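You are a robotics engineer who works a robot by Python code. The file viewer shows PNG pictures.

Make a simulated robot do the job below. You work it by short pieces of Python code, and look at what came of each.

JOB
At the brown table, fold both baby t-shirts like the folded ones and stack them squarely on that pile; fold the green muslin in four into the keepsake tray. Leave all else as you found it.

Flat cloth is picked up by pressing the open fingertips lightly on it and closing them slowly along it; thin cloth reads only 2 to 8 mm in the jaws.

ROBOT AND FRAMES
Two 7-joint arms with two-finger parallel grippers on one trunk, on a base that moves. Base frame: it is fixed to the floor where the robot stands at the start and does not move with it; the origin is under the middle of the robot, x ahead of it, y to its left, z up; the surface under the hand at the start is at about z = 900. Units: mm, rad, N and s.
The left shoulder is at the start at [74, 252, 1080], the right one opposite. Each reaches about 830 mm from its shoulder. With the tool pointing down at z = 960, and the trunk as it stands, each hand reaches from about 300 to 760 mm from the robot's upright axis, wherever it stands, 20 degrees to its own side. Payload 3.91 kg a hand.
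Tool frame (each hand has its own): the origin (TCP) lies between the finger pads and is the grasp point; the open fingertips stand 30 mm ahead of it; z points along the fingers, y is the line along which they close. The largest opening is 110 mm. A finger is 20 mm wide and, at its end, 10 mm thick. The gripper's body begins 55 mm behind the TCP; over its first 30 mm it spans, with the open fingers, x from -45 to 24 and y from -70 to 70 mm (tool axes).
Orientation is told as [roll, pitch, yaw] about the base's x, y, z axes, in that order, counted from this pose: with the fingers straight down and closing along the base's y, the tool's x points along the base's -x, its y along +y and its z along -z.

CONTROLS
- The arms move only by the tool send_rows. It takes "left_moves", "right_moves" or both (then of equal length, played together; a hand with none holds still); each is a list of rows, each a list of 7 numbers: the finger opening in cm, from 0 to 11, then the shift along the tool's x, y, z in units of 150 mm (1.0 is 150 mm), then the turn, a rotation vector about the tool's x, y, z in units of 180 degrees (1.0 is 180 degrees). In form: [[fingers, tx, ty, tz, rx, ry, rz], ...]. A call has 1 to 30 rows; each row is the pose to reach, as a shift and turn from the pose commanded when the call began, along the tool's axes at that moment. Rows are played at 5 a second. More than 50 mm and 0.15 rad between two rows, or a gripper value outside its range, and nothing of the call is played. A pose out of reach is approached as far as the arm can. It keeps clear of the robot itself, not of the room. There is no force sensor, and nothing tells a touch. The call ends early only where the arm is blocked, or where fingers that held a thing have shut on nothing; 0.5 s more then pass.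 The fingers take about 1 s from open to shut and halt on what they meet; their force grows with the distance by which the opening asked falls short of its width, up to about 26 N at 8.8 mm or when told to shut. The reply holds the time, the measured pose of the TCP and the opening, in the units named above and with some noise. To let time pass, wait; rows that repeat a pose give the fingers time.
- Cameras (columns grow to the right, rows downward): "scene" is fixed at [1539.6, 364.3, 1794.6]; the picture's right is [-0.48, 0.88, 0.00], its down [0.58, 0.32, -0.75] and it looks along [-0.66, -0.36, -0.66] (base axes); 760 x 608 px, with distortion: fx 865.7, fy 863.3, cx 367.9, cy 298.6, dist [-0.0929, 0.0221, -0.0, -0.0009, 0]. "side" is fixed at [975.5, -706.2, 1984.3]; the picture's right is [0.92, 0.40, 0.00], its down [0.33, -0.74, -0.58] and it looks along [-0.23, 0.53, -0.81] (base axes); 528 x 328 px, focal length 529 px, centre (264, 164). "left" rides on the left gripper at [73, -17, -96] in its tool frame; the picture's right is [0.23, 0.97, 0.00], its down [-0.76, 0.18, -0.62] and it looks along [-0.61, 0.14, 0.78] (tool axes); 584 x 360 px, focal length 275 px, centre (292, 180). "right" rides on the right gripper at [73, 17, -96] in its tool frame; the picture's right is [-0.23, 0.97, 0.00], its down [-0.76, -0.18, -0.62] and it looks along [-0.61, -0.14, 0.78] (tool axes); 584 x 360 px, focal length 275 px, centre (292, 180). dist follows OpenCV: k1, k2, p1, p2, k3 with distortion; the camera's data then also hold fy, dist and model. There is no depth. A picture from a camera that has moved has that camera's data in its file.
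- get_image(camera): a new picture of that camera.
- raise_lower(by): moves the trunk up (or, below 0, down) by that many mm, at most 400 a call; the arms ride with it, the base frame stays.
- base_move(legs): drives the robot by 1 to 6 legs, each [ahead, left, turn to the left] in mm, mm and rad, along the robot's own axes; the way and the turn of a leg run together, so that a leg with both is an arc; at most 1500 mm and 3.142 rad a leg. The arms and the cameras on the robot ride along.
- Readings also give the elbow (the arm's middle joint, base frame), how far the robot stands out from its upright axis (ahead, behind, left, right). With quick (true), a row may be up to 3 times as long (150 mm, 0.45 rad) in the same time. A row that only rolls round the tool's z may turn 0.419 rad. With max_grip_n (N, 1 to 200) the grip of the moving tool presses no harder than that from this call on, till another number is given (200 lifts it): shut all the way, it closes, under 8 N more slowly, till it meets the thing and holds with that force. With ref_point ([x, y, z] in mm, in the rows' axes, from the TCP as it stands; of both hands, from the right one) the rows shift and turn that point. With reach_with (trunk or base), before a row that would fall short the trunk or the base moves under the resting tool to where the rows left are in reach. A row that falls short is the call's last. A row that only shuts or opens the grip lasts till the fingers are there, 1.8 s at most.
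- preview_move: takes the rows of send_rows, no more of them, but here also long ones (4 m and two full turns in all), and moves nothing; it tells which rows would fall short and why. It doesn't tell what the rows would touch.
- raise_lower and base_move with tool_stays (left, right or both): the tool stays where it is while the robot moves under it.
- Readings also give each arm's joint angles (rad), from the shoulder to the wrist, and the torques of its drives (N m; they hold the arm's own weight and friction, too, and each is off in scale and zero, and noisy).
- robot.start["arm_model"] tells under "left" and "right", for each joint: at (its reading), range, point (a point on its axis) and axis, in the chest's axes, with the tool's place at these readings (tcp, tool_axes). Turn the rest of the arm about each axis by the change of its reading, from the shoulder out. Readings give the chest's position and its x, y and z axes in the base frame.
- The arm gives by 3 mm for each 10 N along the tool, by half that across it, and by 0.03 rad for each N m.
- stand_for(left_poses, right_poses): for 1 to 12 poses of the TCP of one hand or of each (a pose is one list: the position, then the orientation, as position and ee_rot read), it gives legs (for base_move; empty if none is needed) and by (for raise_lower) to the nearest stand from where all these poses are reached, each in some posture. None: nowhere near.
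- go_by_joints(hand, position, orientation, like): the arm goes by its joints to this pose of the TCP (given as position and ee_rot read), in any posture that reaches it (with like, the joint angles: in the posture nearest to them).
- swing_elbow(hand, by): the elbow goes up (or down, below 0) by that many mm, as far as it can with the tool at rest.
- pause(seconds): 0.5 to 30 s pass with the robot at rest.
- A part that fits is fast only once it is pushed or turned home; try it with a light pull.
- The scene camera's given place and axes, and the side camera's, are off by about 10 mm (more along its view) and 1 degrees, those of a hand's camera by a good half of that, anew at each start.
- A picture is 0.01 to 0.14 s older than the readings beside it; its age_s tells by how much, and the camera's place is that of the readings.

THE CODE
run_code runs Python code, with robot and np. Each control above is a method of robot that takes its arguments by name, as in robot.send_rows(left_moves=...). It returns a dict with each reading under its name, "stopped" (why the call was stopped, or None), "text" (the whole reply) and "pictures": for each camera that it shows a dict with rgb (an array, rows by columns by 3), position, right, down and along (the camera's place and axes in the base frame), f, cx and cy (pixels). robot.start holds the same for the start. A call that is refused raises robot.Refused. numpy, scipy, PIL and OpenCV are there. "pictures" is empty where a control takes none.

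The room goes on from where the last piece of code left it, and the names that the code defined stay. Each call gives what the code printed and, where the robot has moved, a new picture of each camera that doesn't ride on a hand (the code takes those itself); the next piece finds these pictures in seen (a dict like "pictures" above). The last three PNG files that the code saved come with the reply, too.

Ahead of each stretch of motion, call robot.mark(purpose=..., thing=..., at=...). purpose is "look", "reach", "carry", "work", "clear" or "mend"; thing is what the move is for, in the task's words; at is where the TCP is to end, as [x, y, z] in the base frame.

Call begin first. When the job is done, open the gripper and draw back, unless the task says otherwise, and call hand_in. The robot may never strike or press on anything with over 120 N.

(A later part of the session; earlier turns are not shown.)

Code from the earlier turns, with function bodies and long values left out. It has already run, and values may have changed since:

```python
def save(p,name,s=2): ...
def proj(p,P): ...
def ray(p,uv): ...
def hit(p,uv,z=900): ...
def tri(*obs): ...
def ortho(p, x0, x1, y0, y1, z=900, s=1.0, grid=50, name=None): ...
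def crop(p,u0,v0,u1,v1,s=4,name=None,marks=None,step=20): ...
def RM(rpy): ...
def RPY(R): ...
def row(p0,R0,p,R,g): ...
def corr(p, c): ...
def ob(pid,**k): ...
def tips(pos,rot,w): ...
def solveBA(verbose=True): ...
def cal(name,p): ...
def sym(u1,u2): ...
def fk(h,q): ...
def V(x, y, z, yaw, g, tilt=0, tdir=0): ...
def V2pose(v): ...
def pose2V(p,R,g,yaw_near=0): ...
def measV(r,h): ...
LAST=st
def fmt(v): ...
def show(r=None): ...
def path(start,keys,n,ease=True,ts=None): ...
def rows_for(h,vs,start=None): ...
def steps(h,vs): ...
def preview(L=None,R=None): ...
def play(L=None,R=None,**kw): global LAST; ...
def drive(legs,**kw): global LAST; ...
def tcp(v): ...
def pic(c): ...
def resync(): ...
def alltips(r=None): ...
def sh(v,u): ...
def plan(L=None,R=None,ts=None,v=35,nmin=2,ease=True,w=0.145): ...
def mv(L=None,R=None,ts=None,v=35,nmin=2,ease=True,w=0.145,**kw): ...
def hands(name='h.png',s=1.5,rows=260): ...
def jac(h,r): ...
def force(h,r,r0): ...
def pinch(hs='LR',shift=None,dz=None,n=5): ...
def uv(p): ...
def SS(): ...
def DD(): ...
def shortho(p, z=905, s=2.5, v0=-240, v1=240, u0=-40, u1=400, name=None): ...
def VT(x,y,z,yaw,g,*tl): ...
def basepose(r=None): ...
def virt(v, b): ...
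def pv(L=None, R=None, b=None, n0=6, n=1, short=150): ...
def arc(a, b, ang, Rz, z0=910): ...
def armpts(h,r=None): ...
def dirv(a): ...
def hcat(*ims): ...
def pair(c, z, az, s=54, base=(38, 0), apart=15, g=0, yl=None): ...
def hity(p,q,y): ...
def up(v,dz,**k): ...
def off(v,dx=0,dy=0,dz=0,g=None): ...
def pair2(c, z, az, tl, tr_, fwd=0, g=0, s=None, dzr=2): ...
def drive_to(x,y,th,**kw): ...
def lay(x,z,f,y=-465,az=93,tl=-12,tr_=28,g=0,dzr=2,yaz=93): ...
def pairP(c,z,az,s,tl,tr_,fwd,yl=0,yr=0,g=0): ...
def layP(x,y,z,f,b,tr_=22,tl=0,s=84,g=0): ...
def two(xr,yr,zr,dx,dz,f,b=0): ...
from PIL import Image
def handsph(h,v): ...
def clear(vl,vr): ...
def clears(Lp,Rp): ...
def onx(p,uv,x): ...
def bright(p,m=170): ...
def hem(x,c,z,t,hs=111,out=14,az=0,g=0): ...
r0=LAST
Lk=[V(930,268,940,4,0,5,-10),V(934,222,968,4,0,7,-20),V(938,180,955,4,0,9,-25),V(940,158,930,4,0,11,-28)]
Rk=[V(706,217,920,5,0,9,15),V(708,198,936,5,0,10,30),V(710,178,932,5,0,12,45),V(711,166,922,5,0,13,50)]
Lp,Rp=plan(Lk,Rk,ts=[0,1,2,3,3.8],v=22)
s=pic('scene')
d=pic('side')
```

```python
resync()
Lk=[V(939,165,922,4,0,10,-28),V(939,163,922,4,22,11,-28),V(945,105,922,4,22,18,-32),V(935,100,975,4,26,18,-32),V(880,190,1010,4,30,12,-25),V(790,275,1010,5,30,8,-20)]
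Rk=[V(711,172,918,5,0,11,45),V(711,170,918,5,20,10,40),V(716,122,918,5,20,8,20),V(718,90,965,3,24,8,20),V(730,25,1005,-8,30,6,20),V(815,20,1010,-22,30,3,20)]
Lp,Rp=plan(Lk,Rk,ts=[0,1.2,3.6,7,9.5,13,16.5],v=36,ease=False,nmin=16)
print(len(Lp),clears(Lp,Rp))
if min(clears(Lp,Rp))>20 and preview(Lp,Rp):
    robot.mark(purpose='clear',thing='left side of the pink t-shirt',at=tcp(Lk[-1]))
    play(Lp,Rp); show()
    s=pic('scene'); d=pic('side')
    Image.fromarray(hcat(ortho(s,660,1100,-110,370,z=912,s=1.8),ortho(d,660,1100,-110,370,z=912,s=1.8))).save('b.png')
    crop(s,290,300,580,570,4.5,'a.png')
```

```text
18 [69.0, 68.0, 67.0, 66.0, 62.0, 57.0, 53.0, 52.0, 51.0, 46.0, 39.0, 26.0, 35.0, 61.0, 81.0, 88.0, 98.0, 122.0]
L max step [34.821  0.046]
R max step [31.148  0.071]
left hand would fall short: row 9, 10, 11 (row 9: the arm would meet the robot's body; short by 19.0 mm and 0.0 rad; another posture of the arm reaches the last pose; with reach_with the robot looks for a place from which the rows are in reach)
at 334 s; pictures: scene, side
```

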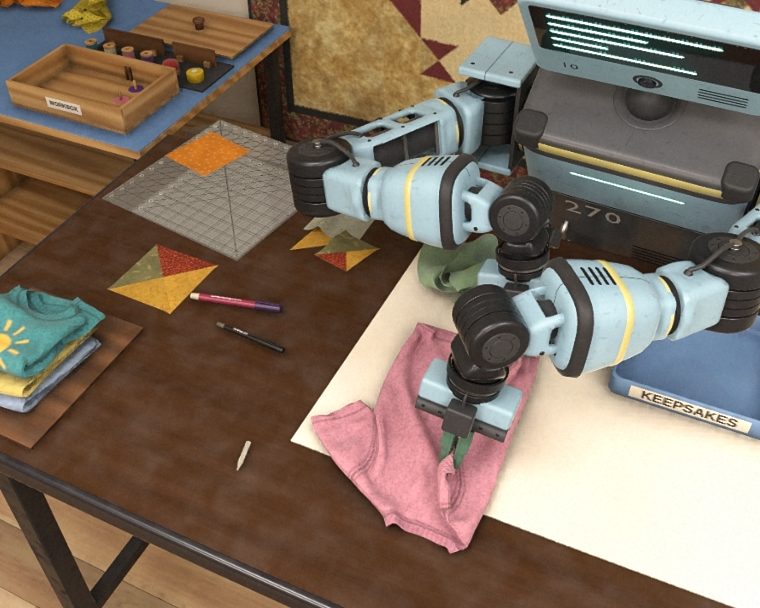

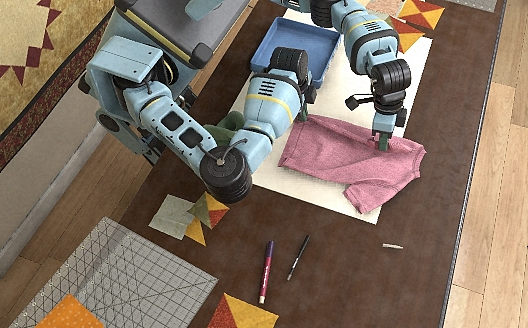

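```python
Lk=[V(939,165,922,4,0,11,-30),V(939,163,923,4,22,15,-38),V(944,105,926,4,22,25,-45),V(935,108,975,4,26,25,-45),V(880,195,1010,4,30,16,-35),V(790,275,1010,5,30,8,-20)]
Lp,Rp=plan(Lk,Rk,ts=[0,1.2,3.6,7,9.5,13,16.5],v=36,ease=False,nmin=16)
print(len(Lp),clears(Lp,Rp))
if min(clears(Lp,Rp))>20 and preview(Lp,Rp):
    robot.mark(purpose='clear',thing='left side of the pink t-shirt',at=tcp(Lk[-1]))
    play(Lp,Rp); show()
    s=pic('scene'); d=pic('side')
    Image.fromarray(hcat(ortho(s,660,1100,-110,370,z=912,s=1.8),ortho(d,660,1100,-110,370,z=912,s=1.8))).save('b.png')
    crop(s,290,300,580,570,4.5,'a.png')
```

```text
17 [67.0, 66.0, 64.0, 61.0, 56.0, 51.0, 49.0, 47.0, 44.0, 38.0, 28.0, 40.0, 69.0, 88.0, 93.0, 100.0, 122.0]
L max step [34.791  0.066]
R max step [32.878  0.075]
every row is in reach
t 338.1 stopped None base [289.5, 215.4, -0.0] chest [345.0, 218.4, 1088.8]
  L tip(790.8,275.9,1011.5) yaw 4.8 tilt 7.7@-22 g 29.1 err [0.8 0.9 1.5] q [2.48, 0.41, -1.58, 1.7, -1.32, 1.58, -1.75] tq [18.4, -0.86, 8.6, -2.11, -0.15, 0.19, -0.03]
  R tip(814.1,20.4,1010.4) yaw -21.4 tilt 4.0@23 g 28.6 err [-0.9  0.4  0.4] q [2.35, 0.7, -1.43, 1.71, -1.39, 1.77, -1.73] tq [16.35, -0.02, 9.13, -0.65, 0.08, -0.13, 0.06]
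at 338 s; pictures: scene, side, b.png, a.png
```

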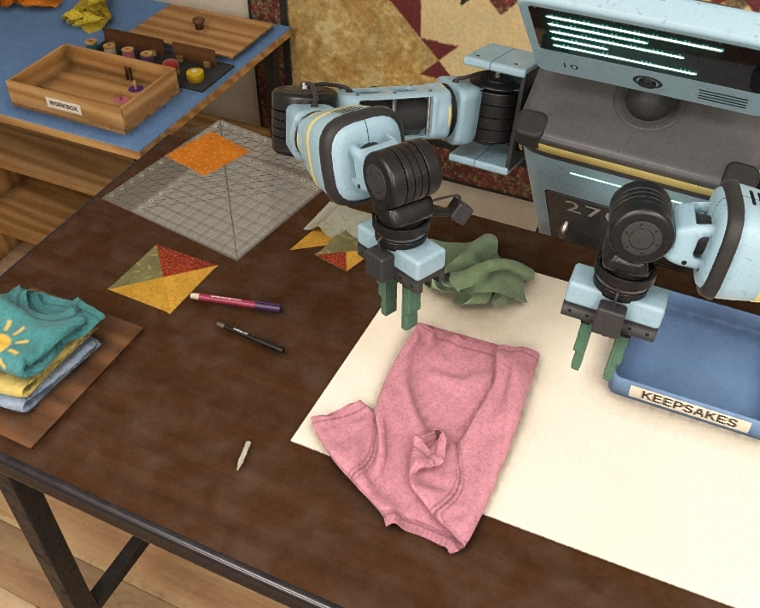

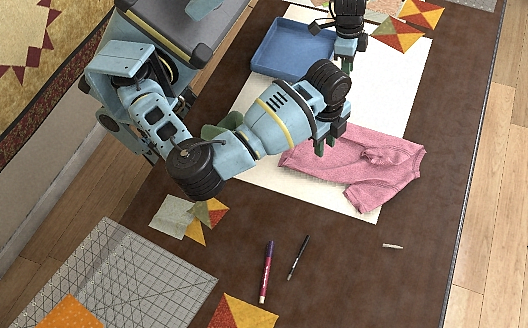

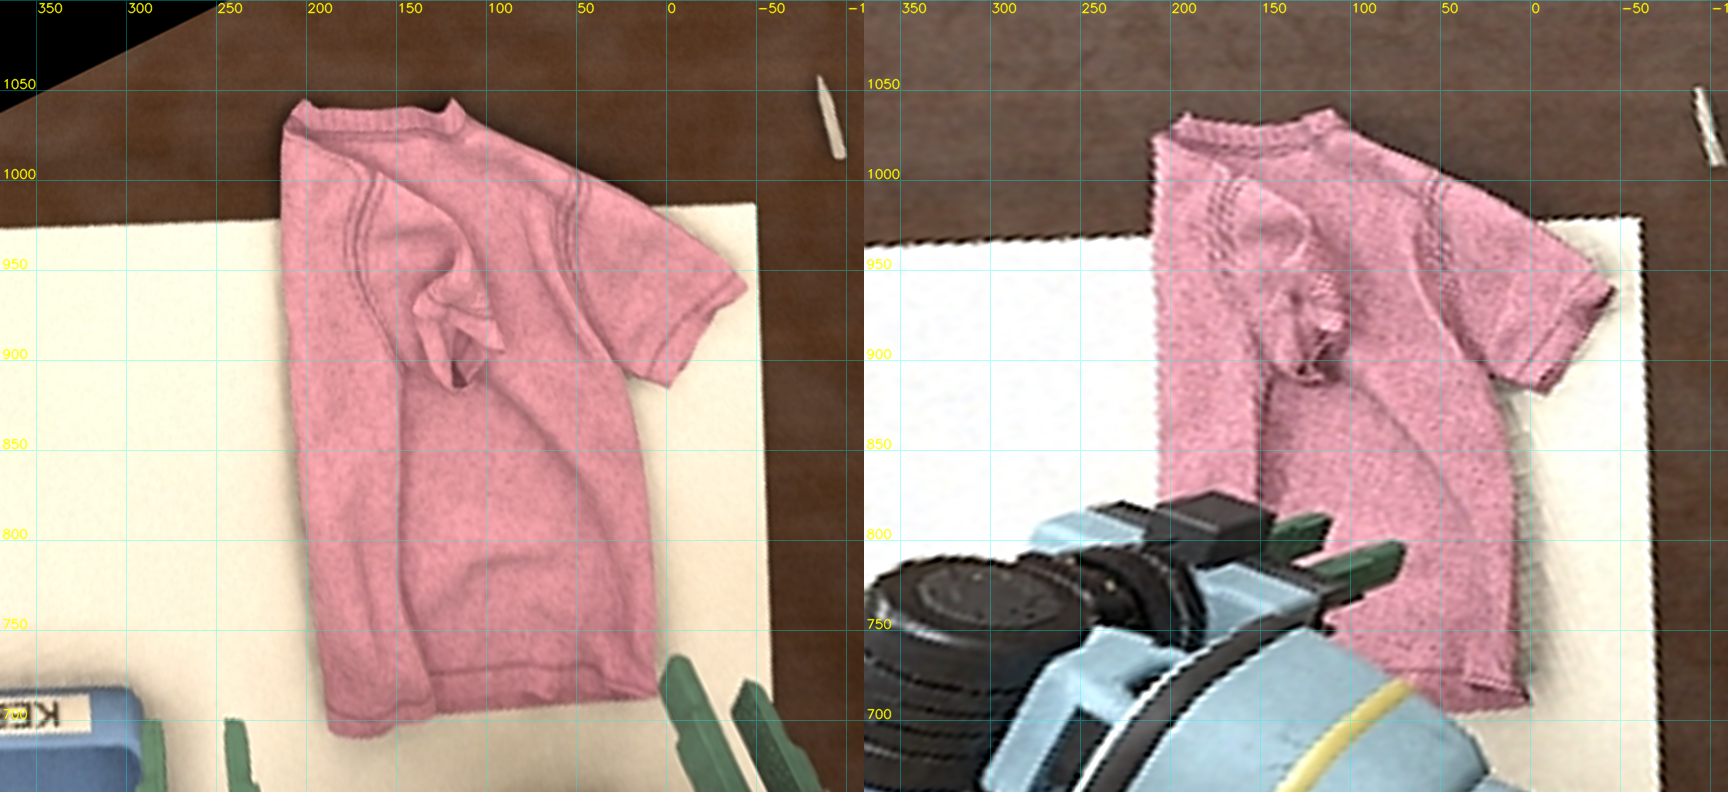

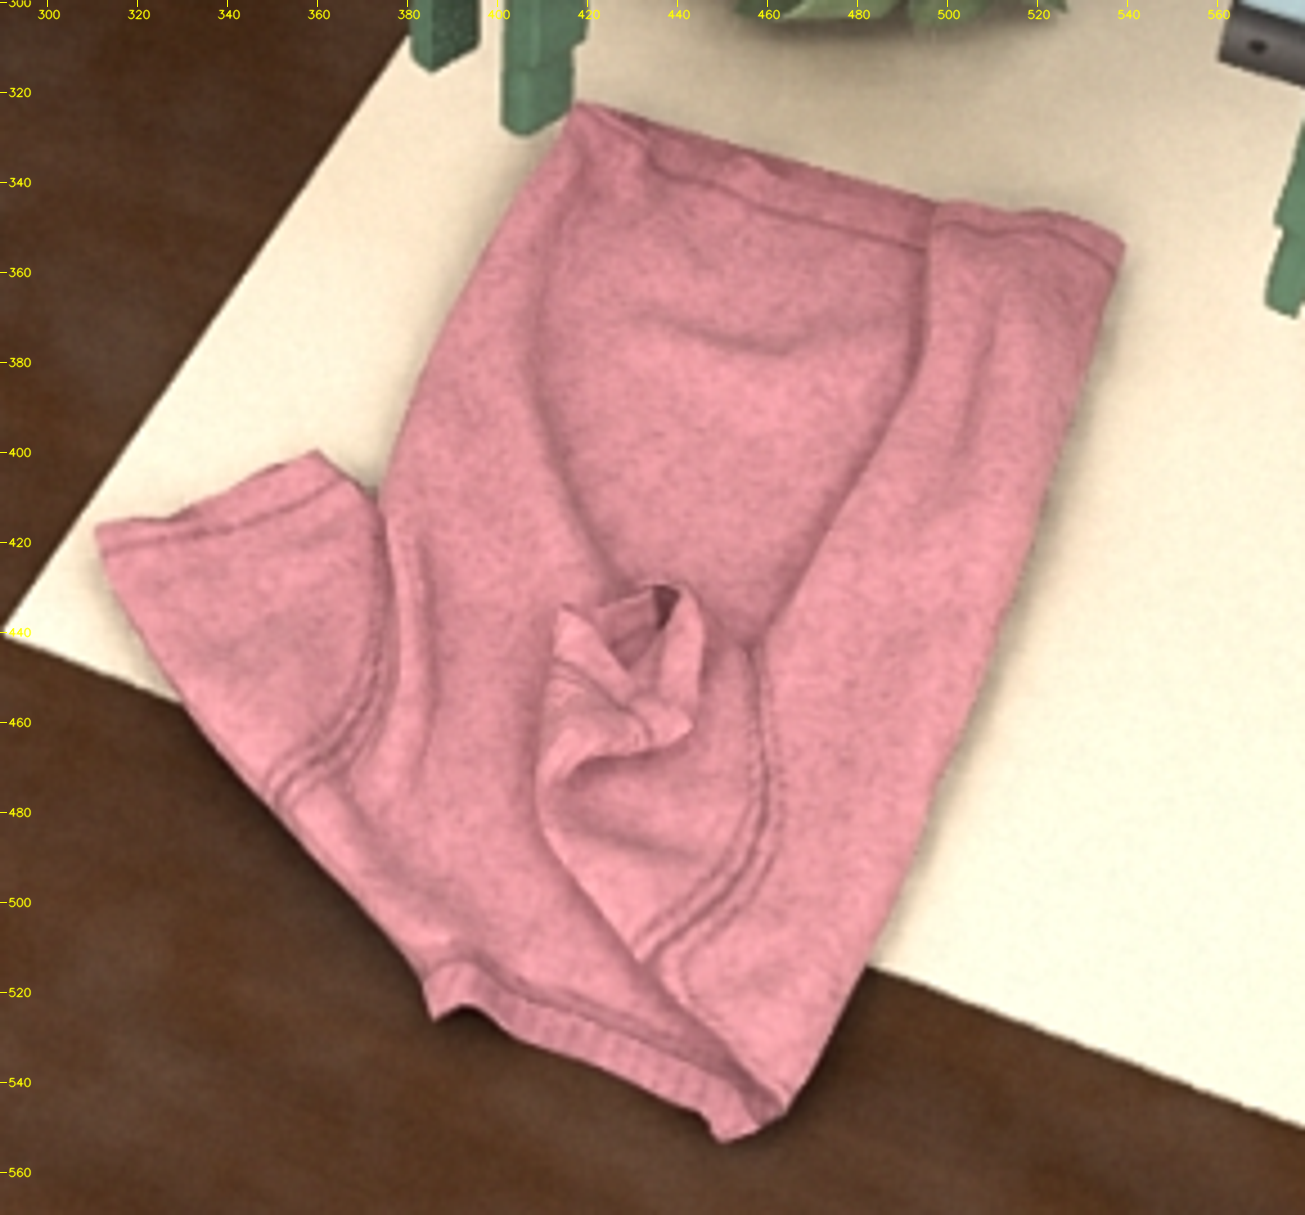

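```python
Lt=[V(724,16,950,5,30,8,-15),V(724,16,904,5,30,8,-5),V(722,45,935,5,0,10,-30),V(720,78,922,5,0,13,-50)]
Rt=[V(918,-10,955,-38,30,0,0),V(918,-10,904,-38,30,0,0),V(910,70,990,-25,0,8,25),V(902,150,935,-10,0,16,35)]
for b in [(305,85,0),(305,65,0),(305,45,0)]:
    print(b,pv(Lt,Rt,b=b,short=150))
print([clear(a,c) for a,c in zip(Lt,Rt)])
```

```text
(305, 85, 0) every row is in reach
(305, 65, 0) every row is in reach
(305, 45, 0) every row is in reach
[87.0, 87.0, 64.0, 23.0]
at 338 s; pictures: scene, side
```

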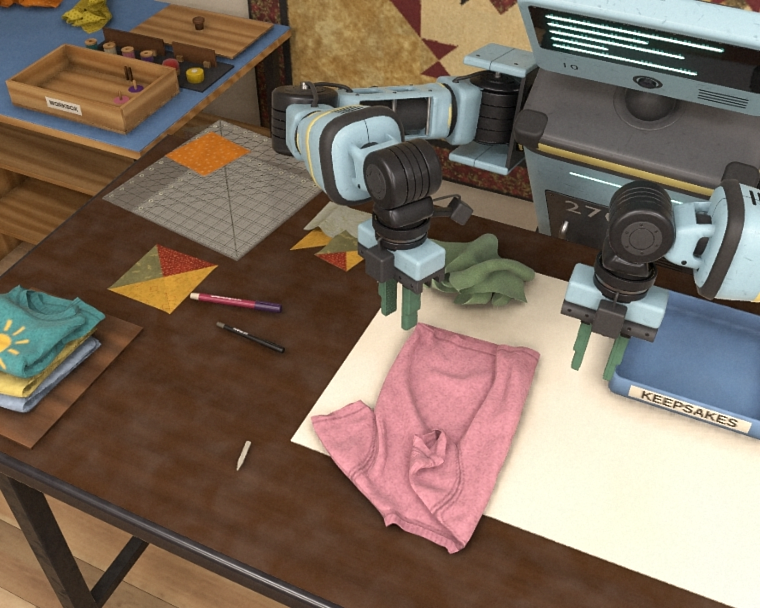

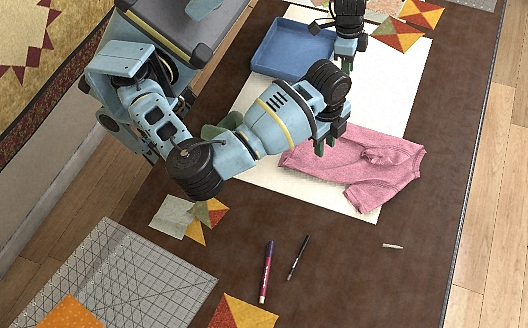

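```python
robot.mark(purpose='reach',thing='right sleeve and right hem corner of the pink t-shirt',at=tcp(Rt[0]))
drive_to(305,85,0); show(); print(basepose())
Lk=[V(745,60,990,5,30,8,-18),V(724,16,950,5,30,8,-10)]
Rk=[V(890,-50,995,-33,30,1,20),V(918,-12,955,-38,30,0,0)]
Lp,Rp=plan(Lk,Rk,v=34)
print(len(Lp),clears(Lp,Rp))
if min(clears(Lp,Rp))>20 and preview(Lp,Rp):
    play(Lp,Rp); show()
    l,r_=hands('c.png',rows=300)
    Image.fromarray(hcat(ortho(l,670,850,-40,110,z=906,s=5,grid=20),ortho(r_,840,1020,-80,70,z=906,s=5,grid=20))).save('a.png')
```

```text
t 340.0 stopped None base [303.3, 89.3, 0.003] chest [362.5, 87.5, 1089.2]
  L tip(808.2,145.5,1011.5) yaw 4.8 tilt 7.6@-23 g 29.1 err [0. 0. 0.] q [2.48, 0.41, -1.58, 1.7, -1.32, 1.58, -1.75] tq [18.24, -0.57, 8.72, -1.61, -0.26, -0.09, -0.06]
  R tip(831.7,-110.4,1010.4) yaw -21.4 tilt 4.1@22 g 28.6 err [0. 0. 0.] q [2.34, 0.7, -1.43, 1.71, -1.4, 1.77, -1.73] tq [16.97, -0.39, 8.51, -1.22, 0.09, 0.03, 0.1]
[305.3  87.5  -0. ]
7 [92.0, 56.0, 21.0, 23.0, 50.0, 72.0, 87.0]
L max step [2.9069e+01 9.0000e-03]
R max step [24.94   0.056]
every row is in reach
t 342.0 stopped None base [303.3, 88.9, 0.003] chest [362.2, 86.5, 1089.7]
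  L tip(722.6,15.0,950.6) yaw 4.9 tilt 7.6@-13 g 29.1 err [-1.4 -1.   0.6] q [2.45, 0.06, -1.63, 1.75, -1.38, 1.46, -1.38] tq [16.93, 2.08, 8.64, -1.59, -0.32, -0.03, -0.03]
  R tip(918.3,-11.9,957.4) yaw -37.3 tilt 1.2@24 g 28.6 err [0.3 0.1 2.4] q [2.26, 0.3, -1.51, 1.19, -1.49, 1.7, -1.59] tq [19.9, 1.29, 8.26, -0.29, 0.12, -0.09, 0.07]
at 342 s; pictures: scene, side, c.png, a.png
```

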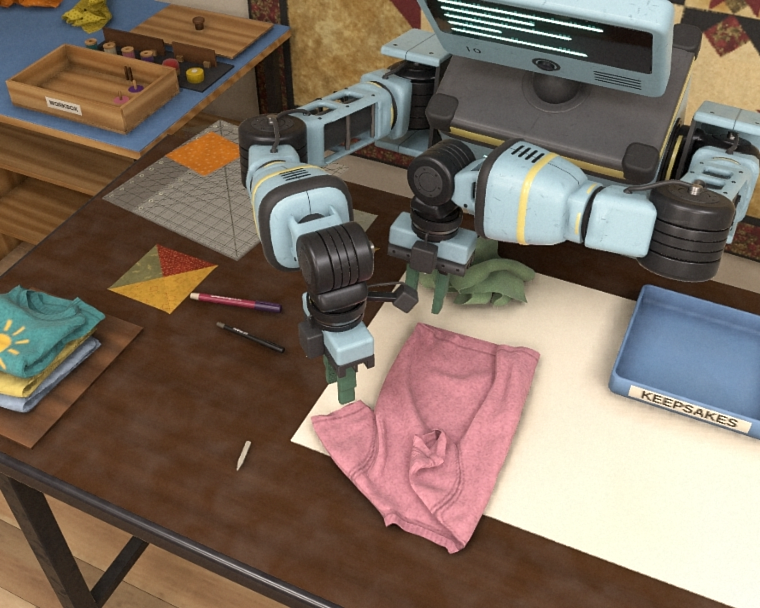

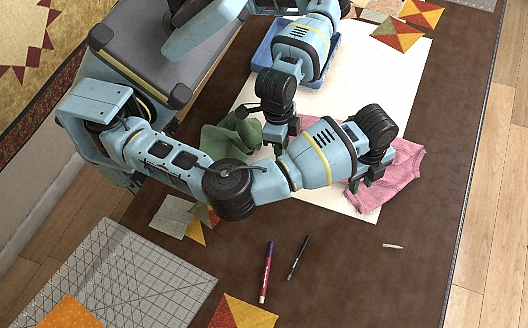

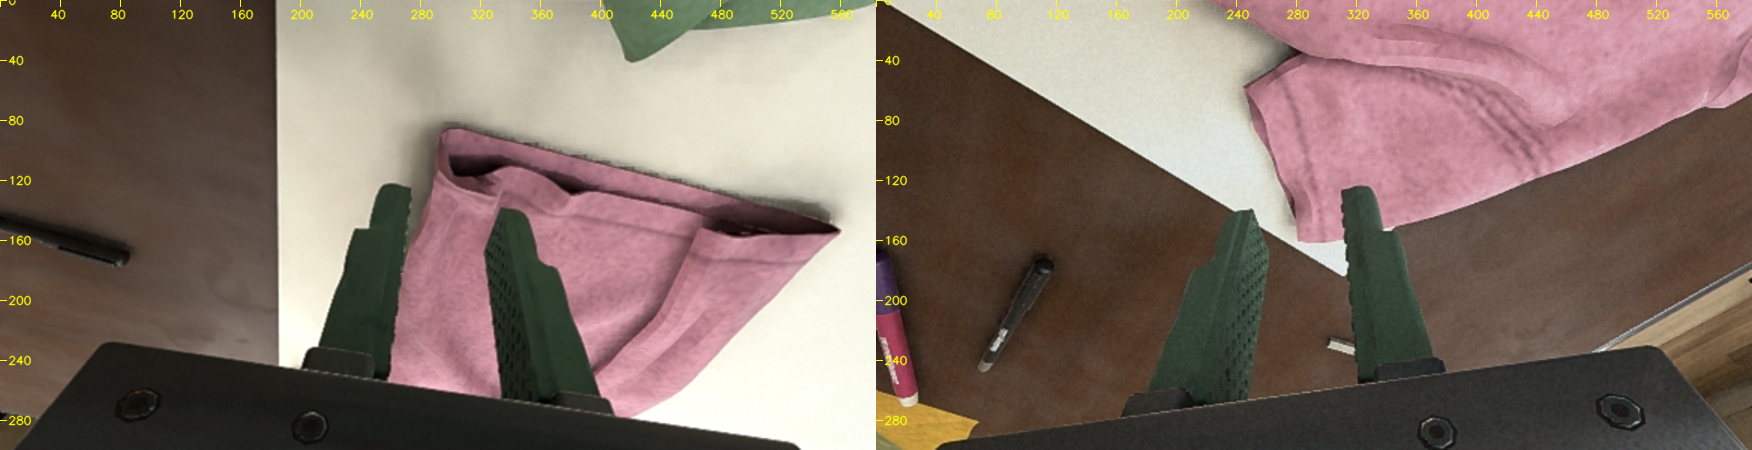

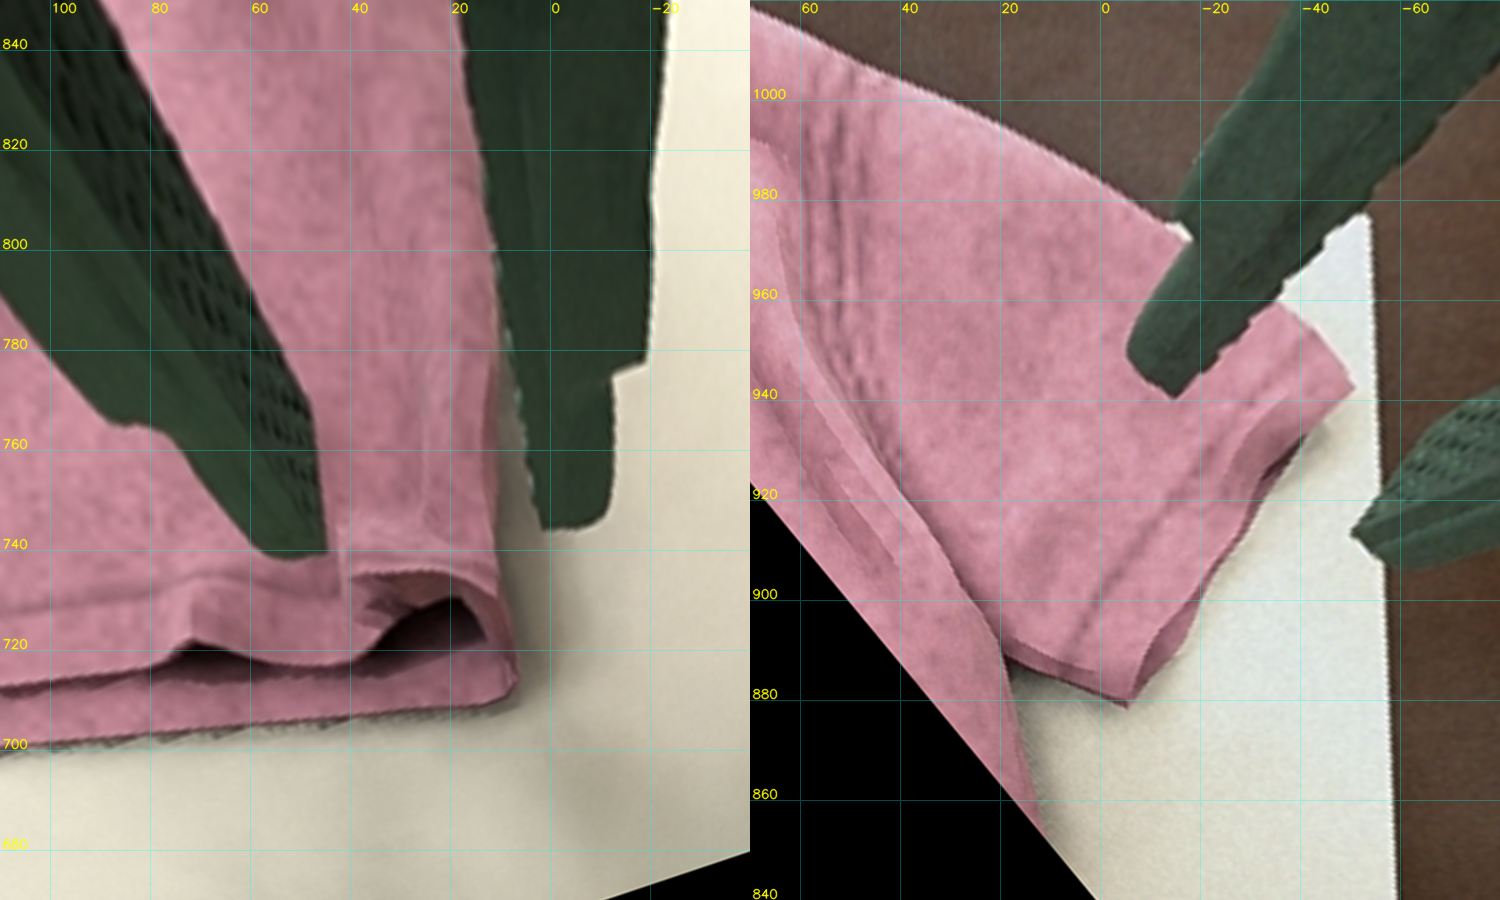

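```python
resync(); r0=LAST
Lk=[V(729,12,903.5,4,27,8,-3)]; Rk=[V(924,-22,901,-35,27,0,0)]
Lp,Rp=plan(Lk,Rk,v=18)
robot.mark(purpose='reach',thing='right sleeve and right hem corner of the pink t-shirt',at=tcp(Rk[-1]))
play(Lp,Rp); show(); print(force('L',LAST,r0),force('R',LAST,r0))
l1,r1=hands('b.png',rows=240)
pinch('LR',shift={'L':7*dirv(94),'R':7*dirv(55)},n=4); show()
l,r_=hands('c.png',rows=240)
```

```text
t 343.2 stopped None base [303.3, 88.9, 0.003] chest [361.7, 86.6, 1089.8]
  L tip(728.2,12.0,906.0) yaw 3.7 tilt 7.3@-5 g 26.0 err [-0.8  0.   2.5] q [2.38, 0.04, -1.69, 1.74, -1.45, 1.42, -1.39] tq [15.08, -0.03, 6.9, -1.16, -0.17, 0.14, 0.09]
  R tip(924.9,-21.6,901.9) yaw -34.4 tilt 1.2@23 g 28.6 err [0.9 0.4 0.9] q [2.17, 0.32, -1.54, 1.2, -1.54, 1.62, -1.66] tq [18.54, 1.0, 7.6, 0.12, 0.17, -0.03, 0.02]
[0.8 2.4 6.2] [ 1.  -0.3  2.2]
t 345.6 stopped None base [303.3, 88.9, 0.003] chest [361.8, 86.4, 1089.7]
  L tip(727.6,18.4,906.0) yaw 3.8 tilt 7.6@-4 g 2.7 err [-0.9 -0.6  2.5] q [2.38, 0.05, -1.7, 1.76, -1.46, 1.42, -1.38] tq [15.43, 1.34, 6.77, -0.77, -0.09, 0.29, -0.02]
  R tip(928.4,-16.0,901.8) yaw -34.4 tilt 1.1@28 g 4.5 err [0.4 0.2 0.8] q [2.17, 0.3, -1.54, 1.17, -1.54, 1.62, -1.67] tq [19.01, 0.14, 7.57, 0.18, 0.11, -0.08, 0.03]
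at 346 s; pictures: scene, side, b.png, c.png
```

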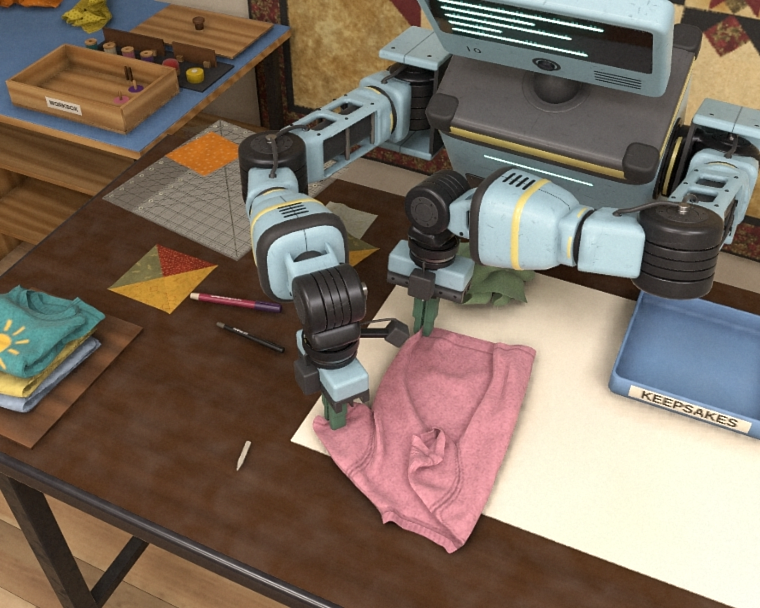

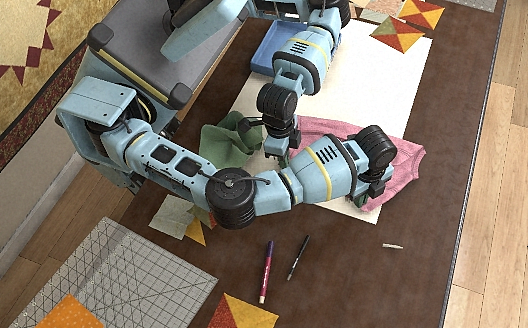

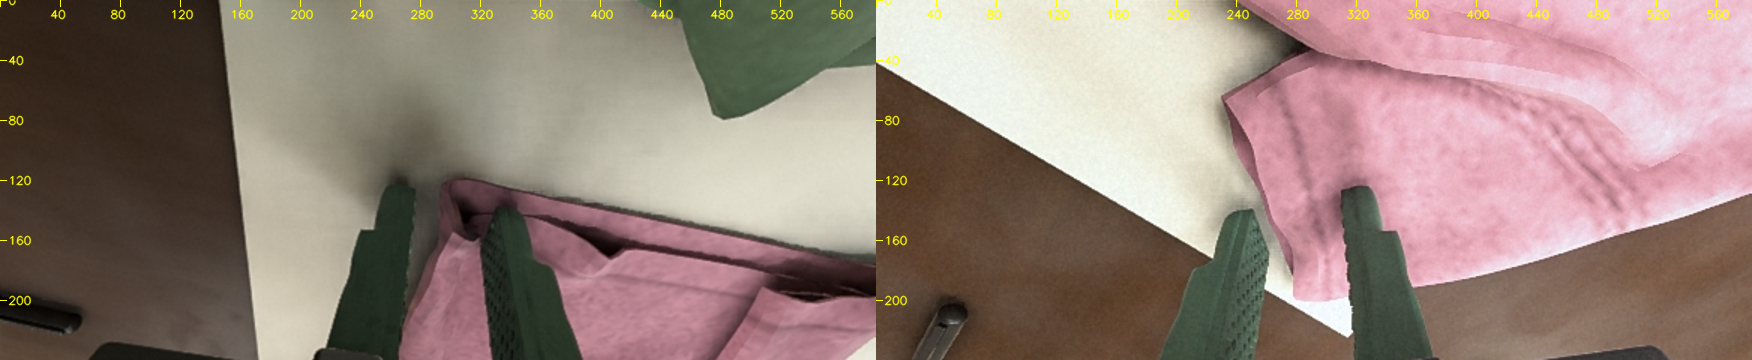

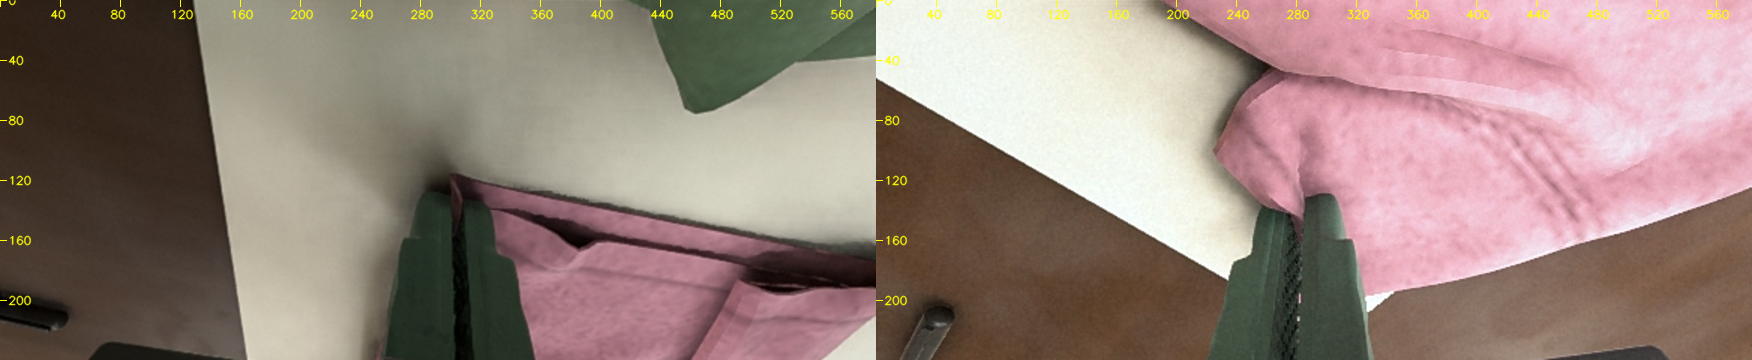

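```python
Lk=[V(728,21,920,4,0,9,-10),V(726,42,936,4,0,12,-20),V(724,64,933,4,0,15,-28),V(722,78,922,4,0,18,-32)]
Rk=[V(927,-6,945,-32,0,1,20),V(921,62,992,-22,0,5,25),V(916,124,976,-10,0,10,32),V(914,158,940,-3,0,14,38)]
Lp,Rp=plan(Lk,Rk,ts=[0,1,2.2,3.3,4.1],v=25)
print(clears(Lp,Rp))
if min(clears(Lp,Rp))>20 and preview(Lp,Rp):
    robot.mark(purpose='work',thing='fold in the right side of the pink t-shirt',at=tcp(Rk[-1]))
    play(Lp,Rp); show()
    l,r_=hands('c.png',rows=300)
    s=pic('scene'); d=pic('side')
    Image.fromarray(hcat(ortho(s,660,1100,-110,370,z=912,s=1.8),ortho(d,660,1100,-110,370,z=912,s=1.8))).save('b.png')
```

```text
[88.0, 88.0, 87.0, 87.0, 87.0, 87.0, 86.0, 84.0, 81.0, 77.0, 71.0, 65.0, 61.0, 57.0, 54.0, 51.0, 50.0]
L max step [8.008 0.017]
R max step [23.845  0.063]
every row is in reach
t 349.5 stopped None base [303.3, 88.9, 0.003] chest [362.3, 86.6, 1089.2]
  L tip(722.4,77.8,922.1) yaw 3.8 tilt 17.8@-33 g 2.7 err [ 0.4 -0.2  0.1] q [2.42, 0.34, -1.68, 2.11, -1.63, 1.3, -1.27] tq [16.11, 0.39, 7.95, -1.58, -0.4, -0.01, -0.05]
  R tip(912.9,158.3,941.5) yaw -2.4 tilt 14.9@37 g 4.2 err [-1.1  0.3  1.5] q [2.23, 0.01, -1.51, 1.13, -1.61, 1.45, -1.97] tq [19.17, 1.16, 8.27, -0.25, -0.01, -0.29, 0.04]
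at 349 s; pictures: scene, side, c.png, b.png
```

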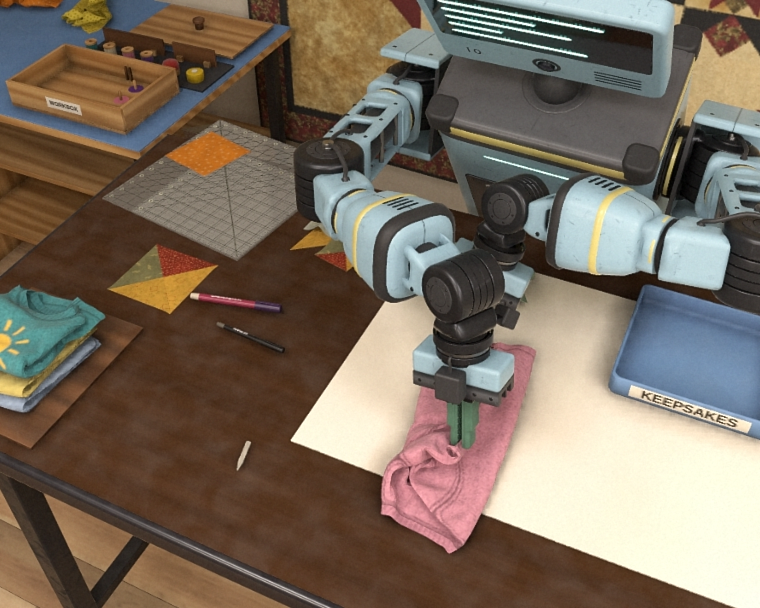

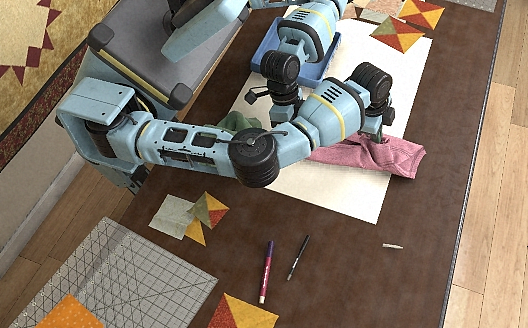

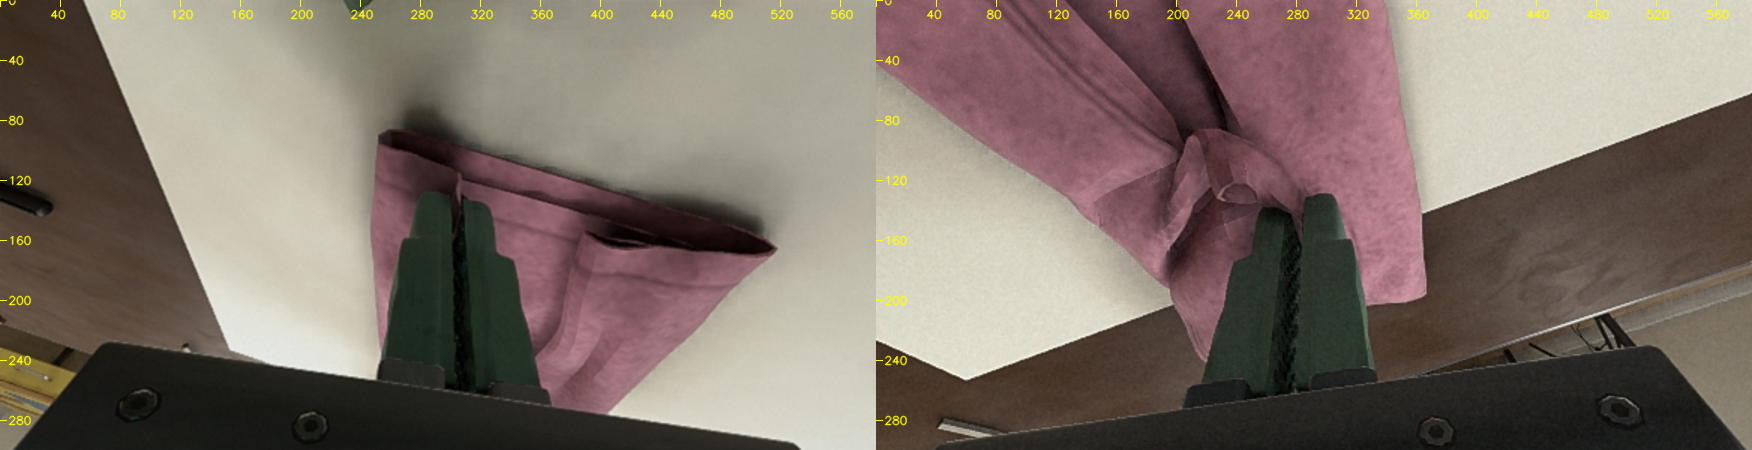

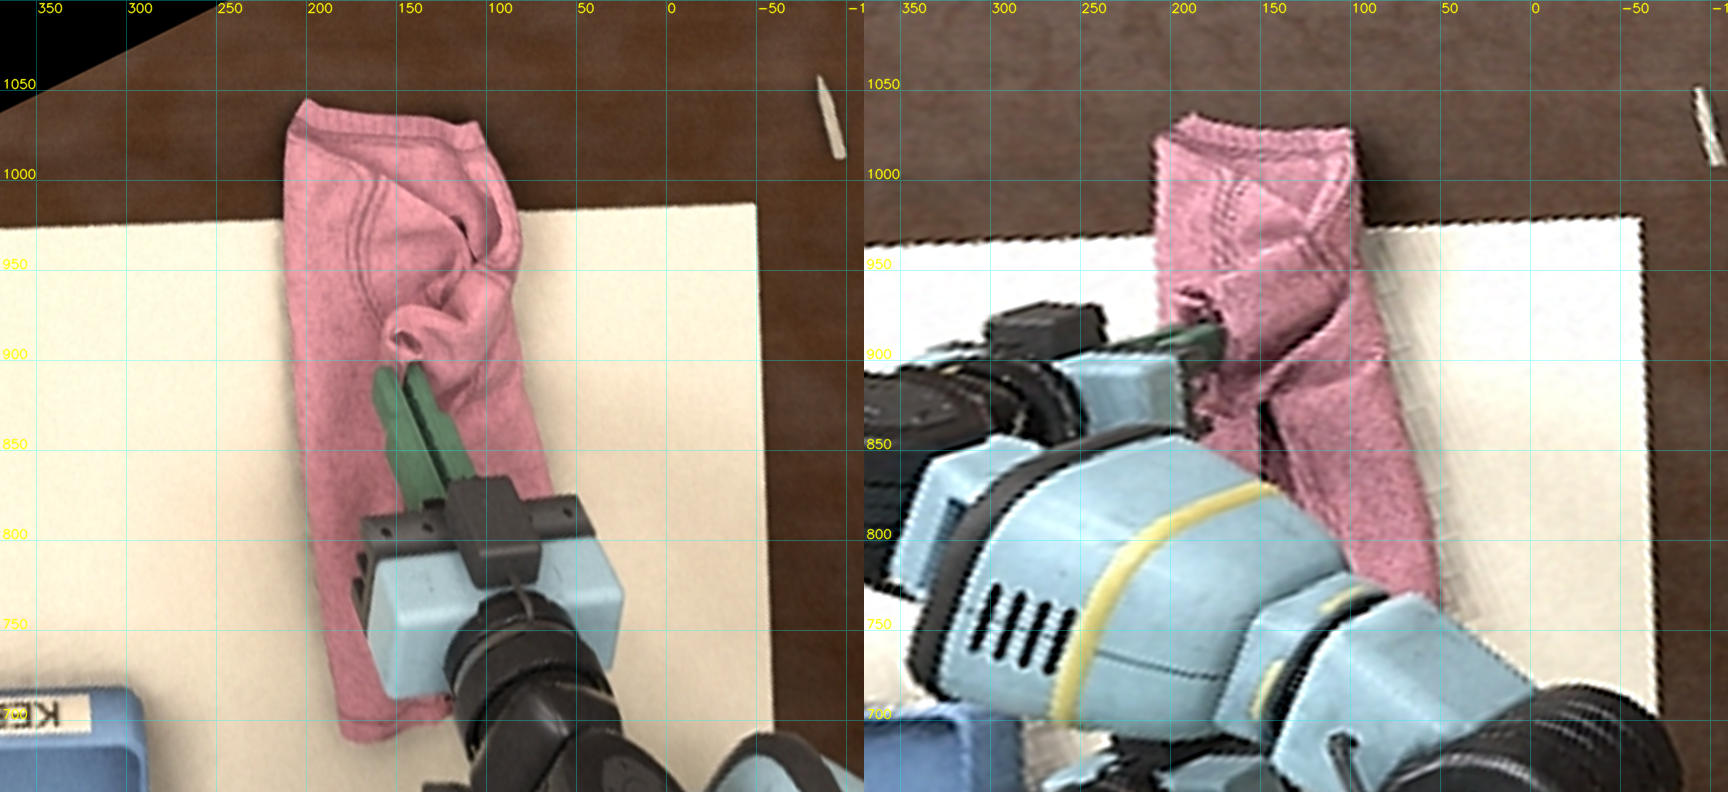

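```python
resync()
Lk=[V(722,77,919,4,0,16,-25)]
Rk=[V(926,150,942,18,0,11,25),V(930,143,930,36,0,10,10)]
Lp,Rp=plan(Lk*2,Rk,ts=[0,1,2],v=25,w=0.149,ease=False)
print(clears(Lp,Rp))
if min(clears(Lp,Rp))>20 and preview(Lp,Rp):
    robot.mark(purpose='work',thing='fold in the right side of the pink t-shirt',at=tcp(Rk[-1]))
    play(Lp,Rp); show()
    l,r_=hands('c.png',rows=300)
    s=pic('scene'); d=pic('side')
    Image.fromarray(hcat(crop(s,360,400,520,570,5.5),crop(d,345,110,440,195,11))).save('a.png')
```

```text
[51.0, 55.0, 58.0, 62.0, 64.0, 64.0]
L max step [1.727 0.024]
R max step [6.197 0.133]
every row is in reach
t 351.1 stopped None base [303.3, 88.9, 0.003] chest [362.4, 86.5, 1089.2]
  L tip(721.8,77.5,919.4) yaw 3.6 tilt 15.5@-27 g 2.7 err [-0.2  0.5  0.4] q [2.42, 0.3, -1.69, 2.08, -1.59, 1.34, -1.29] tq [16.53, 0.22, 8.4, -1.51, -0.37, -0.02, -0.1]
  R tip(930.6,143.0,929.8) yaw 36.5 tilt 11.0@12 g 2.9 err [ 0.6  0.  -0.2] q [2.24, -0.07, -1.56, 0.96, -1.61, 1.52, -2.75] tq [19.9, 1.62, 7.33, -0.32, 0.1, -0.03, 0.05]
at 351 s; pictures: scene, side, c.png, a.png
```

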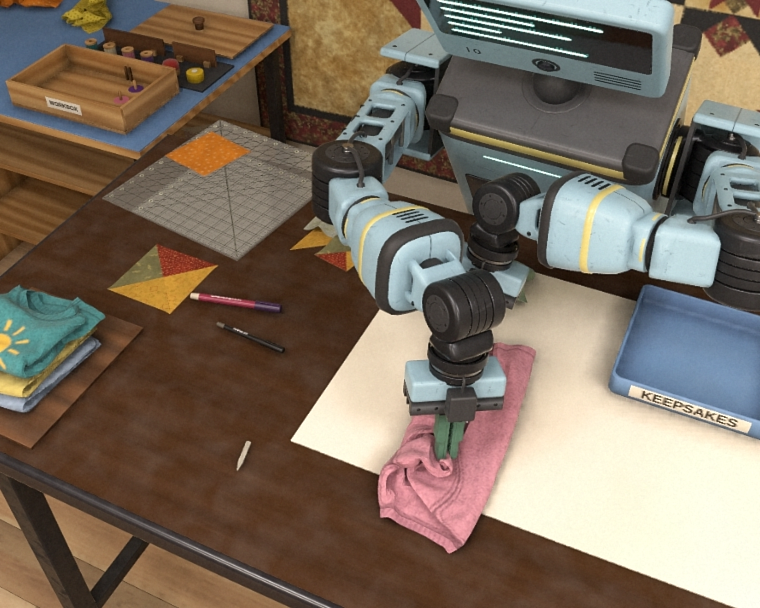

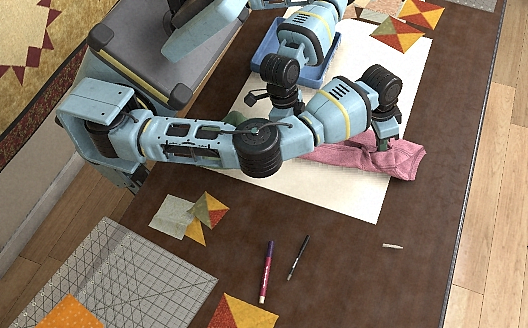

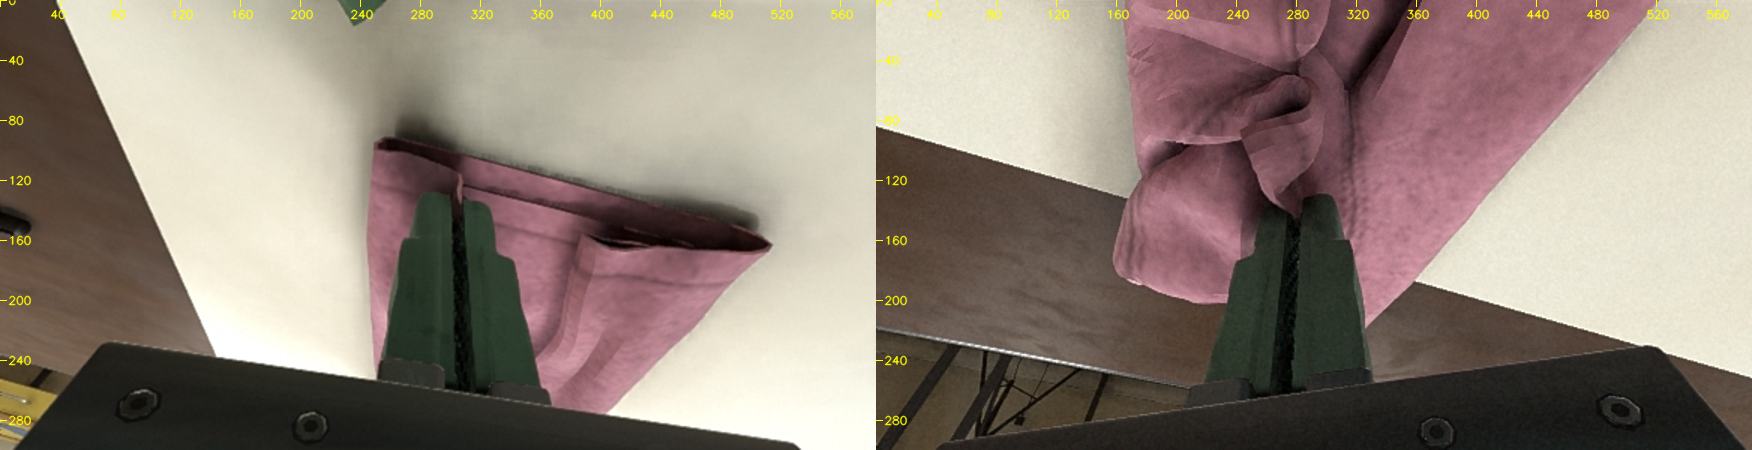

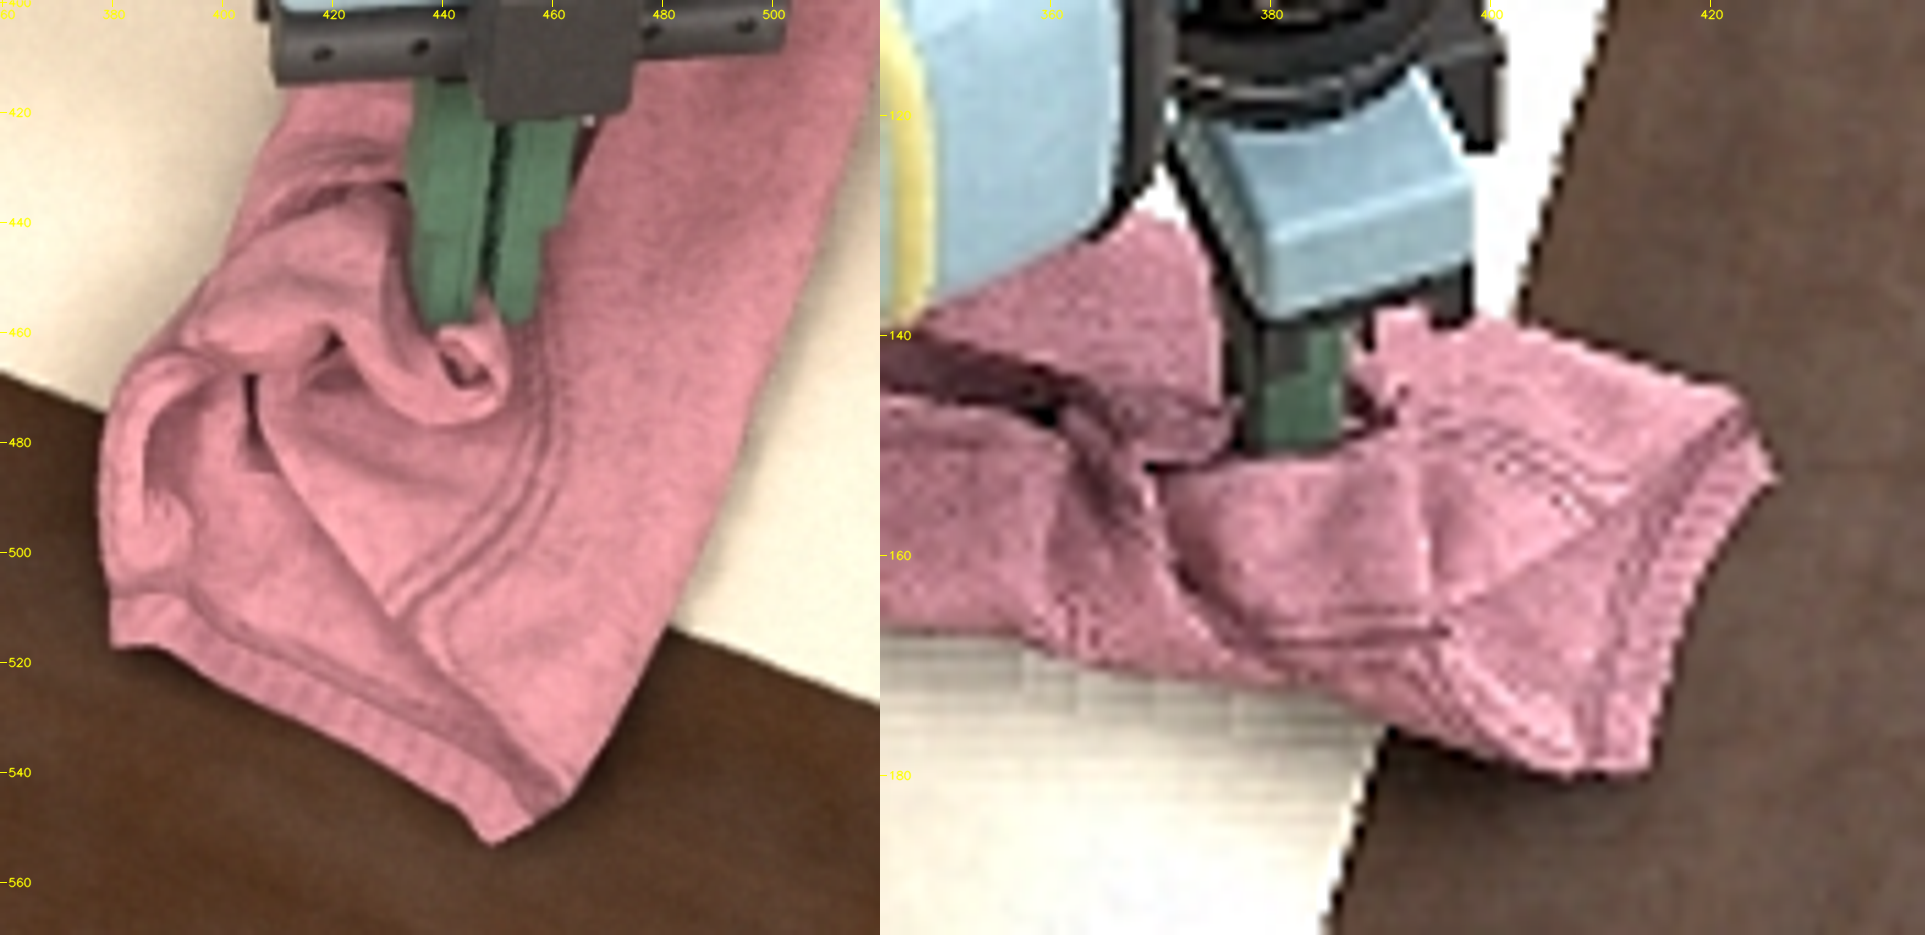

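```python
resync()
Lk=[V(724,62,930,4,0,14,-22),V(726,42,932,4,0,11,-15),V(727,22,920,4,0,9,-8)]
Rk=[V(934,105,958,15,0,7,15),V(936,40,958,-12,0,3,15),V(932,-22,922,-33,0,0,0)]
Lp,Rp=plan(Lk,Rk,ts=[0,1,2.1,3.2],v=25,w=0.149)
print(clears(Lp,Rp))
if min(clears(Lp,Rp))>20 and preview(Lp,Rp):
    robot.mark(purpose='mend',thing='right fold of the pink t-shirt',at=tcp(Rk[-1]))
    play(Lp,Rp); show()
    l,r_=hands('c.png',rows=300)
    s=pic('scene'); d=pic('side')
    Image.fromarray(hcat(crop(s,290,340,540,570,4),crop(d,335,110,440,215,9))).save('a.png')
    ortho(s,660,1100,-110,370,z=912,s=1.8,name='b.png')
```

```text
[66.0, 66.0, 66.0, 67.0, 68.0, 71.0, 75.0, 79.0, 83.0, 86.0, 88.0, 90.0, 92.0]
L max step [6.191 0.018]
R max step [19.156  0.139]
every row is in reach
t 354.9 stopped None base [303.3, 88.9, 0.003] chest [362.4, 86.4, 1089.2]
  L tip(726.6,21.4,919.4) yaw 3.4 tilt 8.3@-10 g 2.7 err [-0.4 -0.6 -0.6] q [2.4, 0.08, -1.67, 1.79, -1.45, 1.43, -1.38] tq [16.86, 1.03, 8.7, -1.75, -0.17, 0.23, -0.08]
  R tip(933.5,-21.3,920.7) yaw -32.5 tilt 1.1@26 g 2.9 err [ 1.5  0.7 -1.3] q [2.21, 0.29, -1.54, 1.14, -1.52, 1.65, -1.73] tq [20.19, 0.11, 8.42, 0.02, 0.23, -0.03, 0.15]
at 355 s; pictures: scene, side, c.png, a.png, b.png
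```

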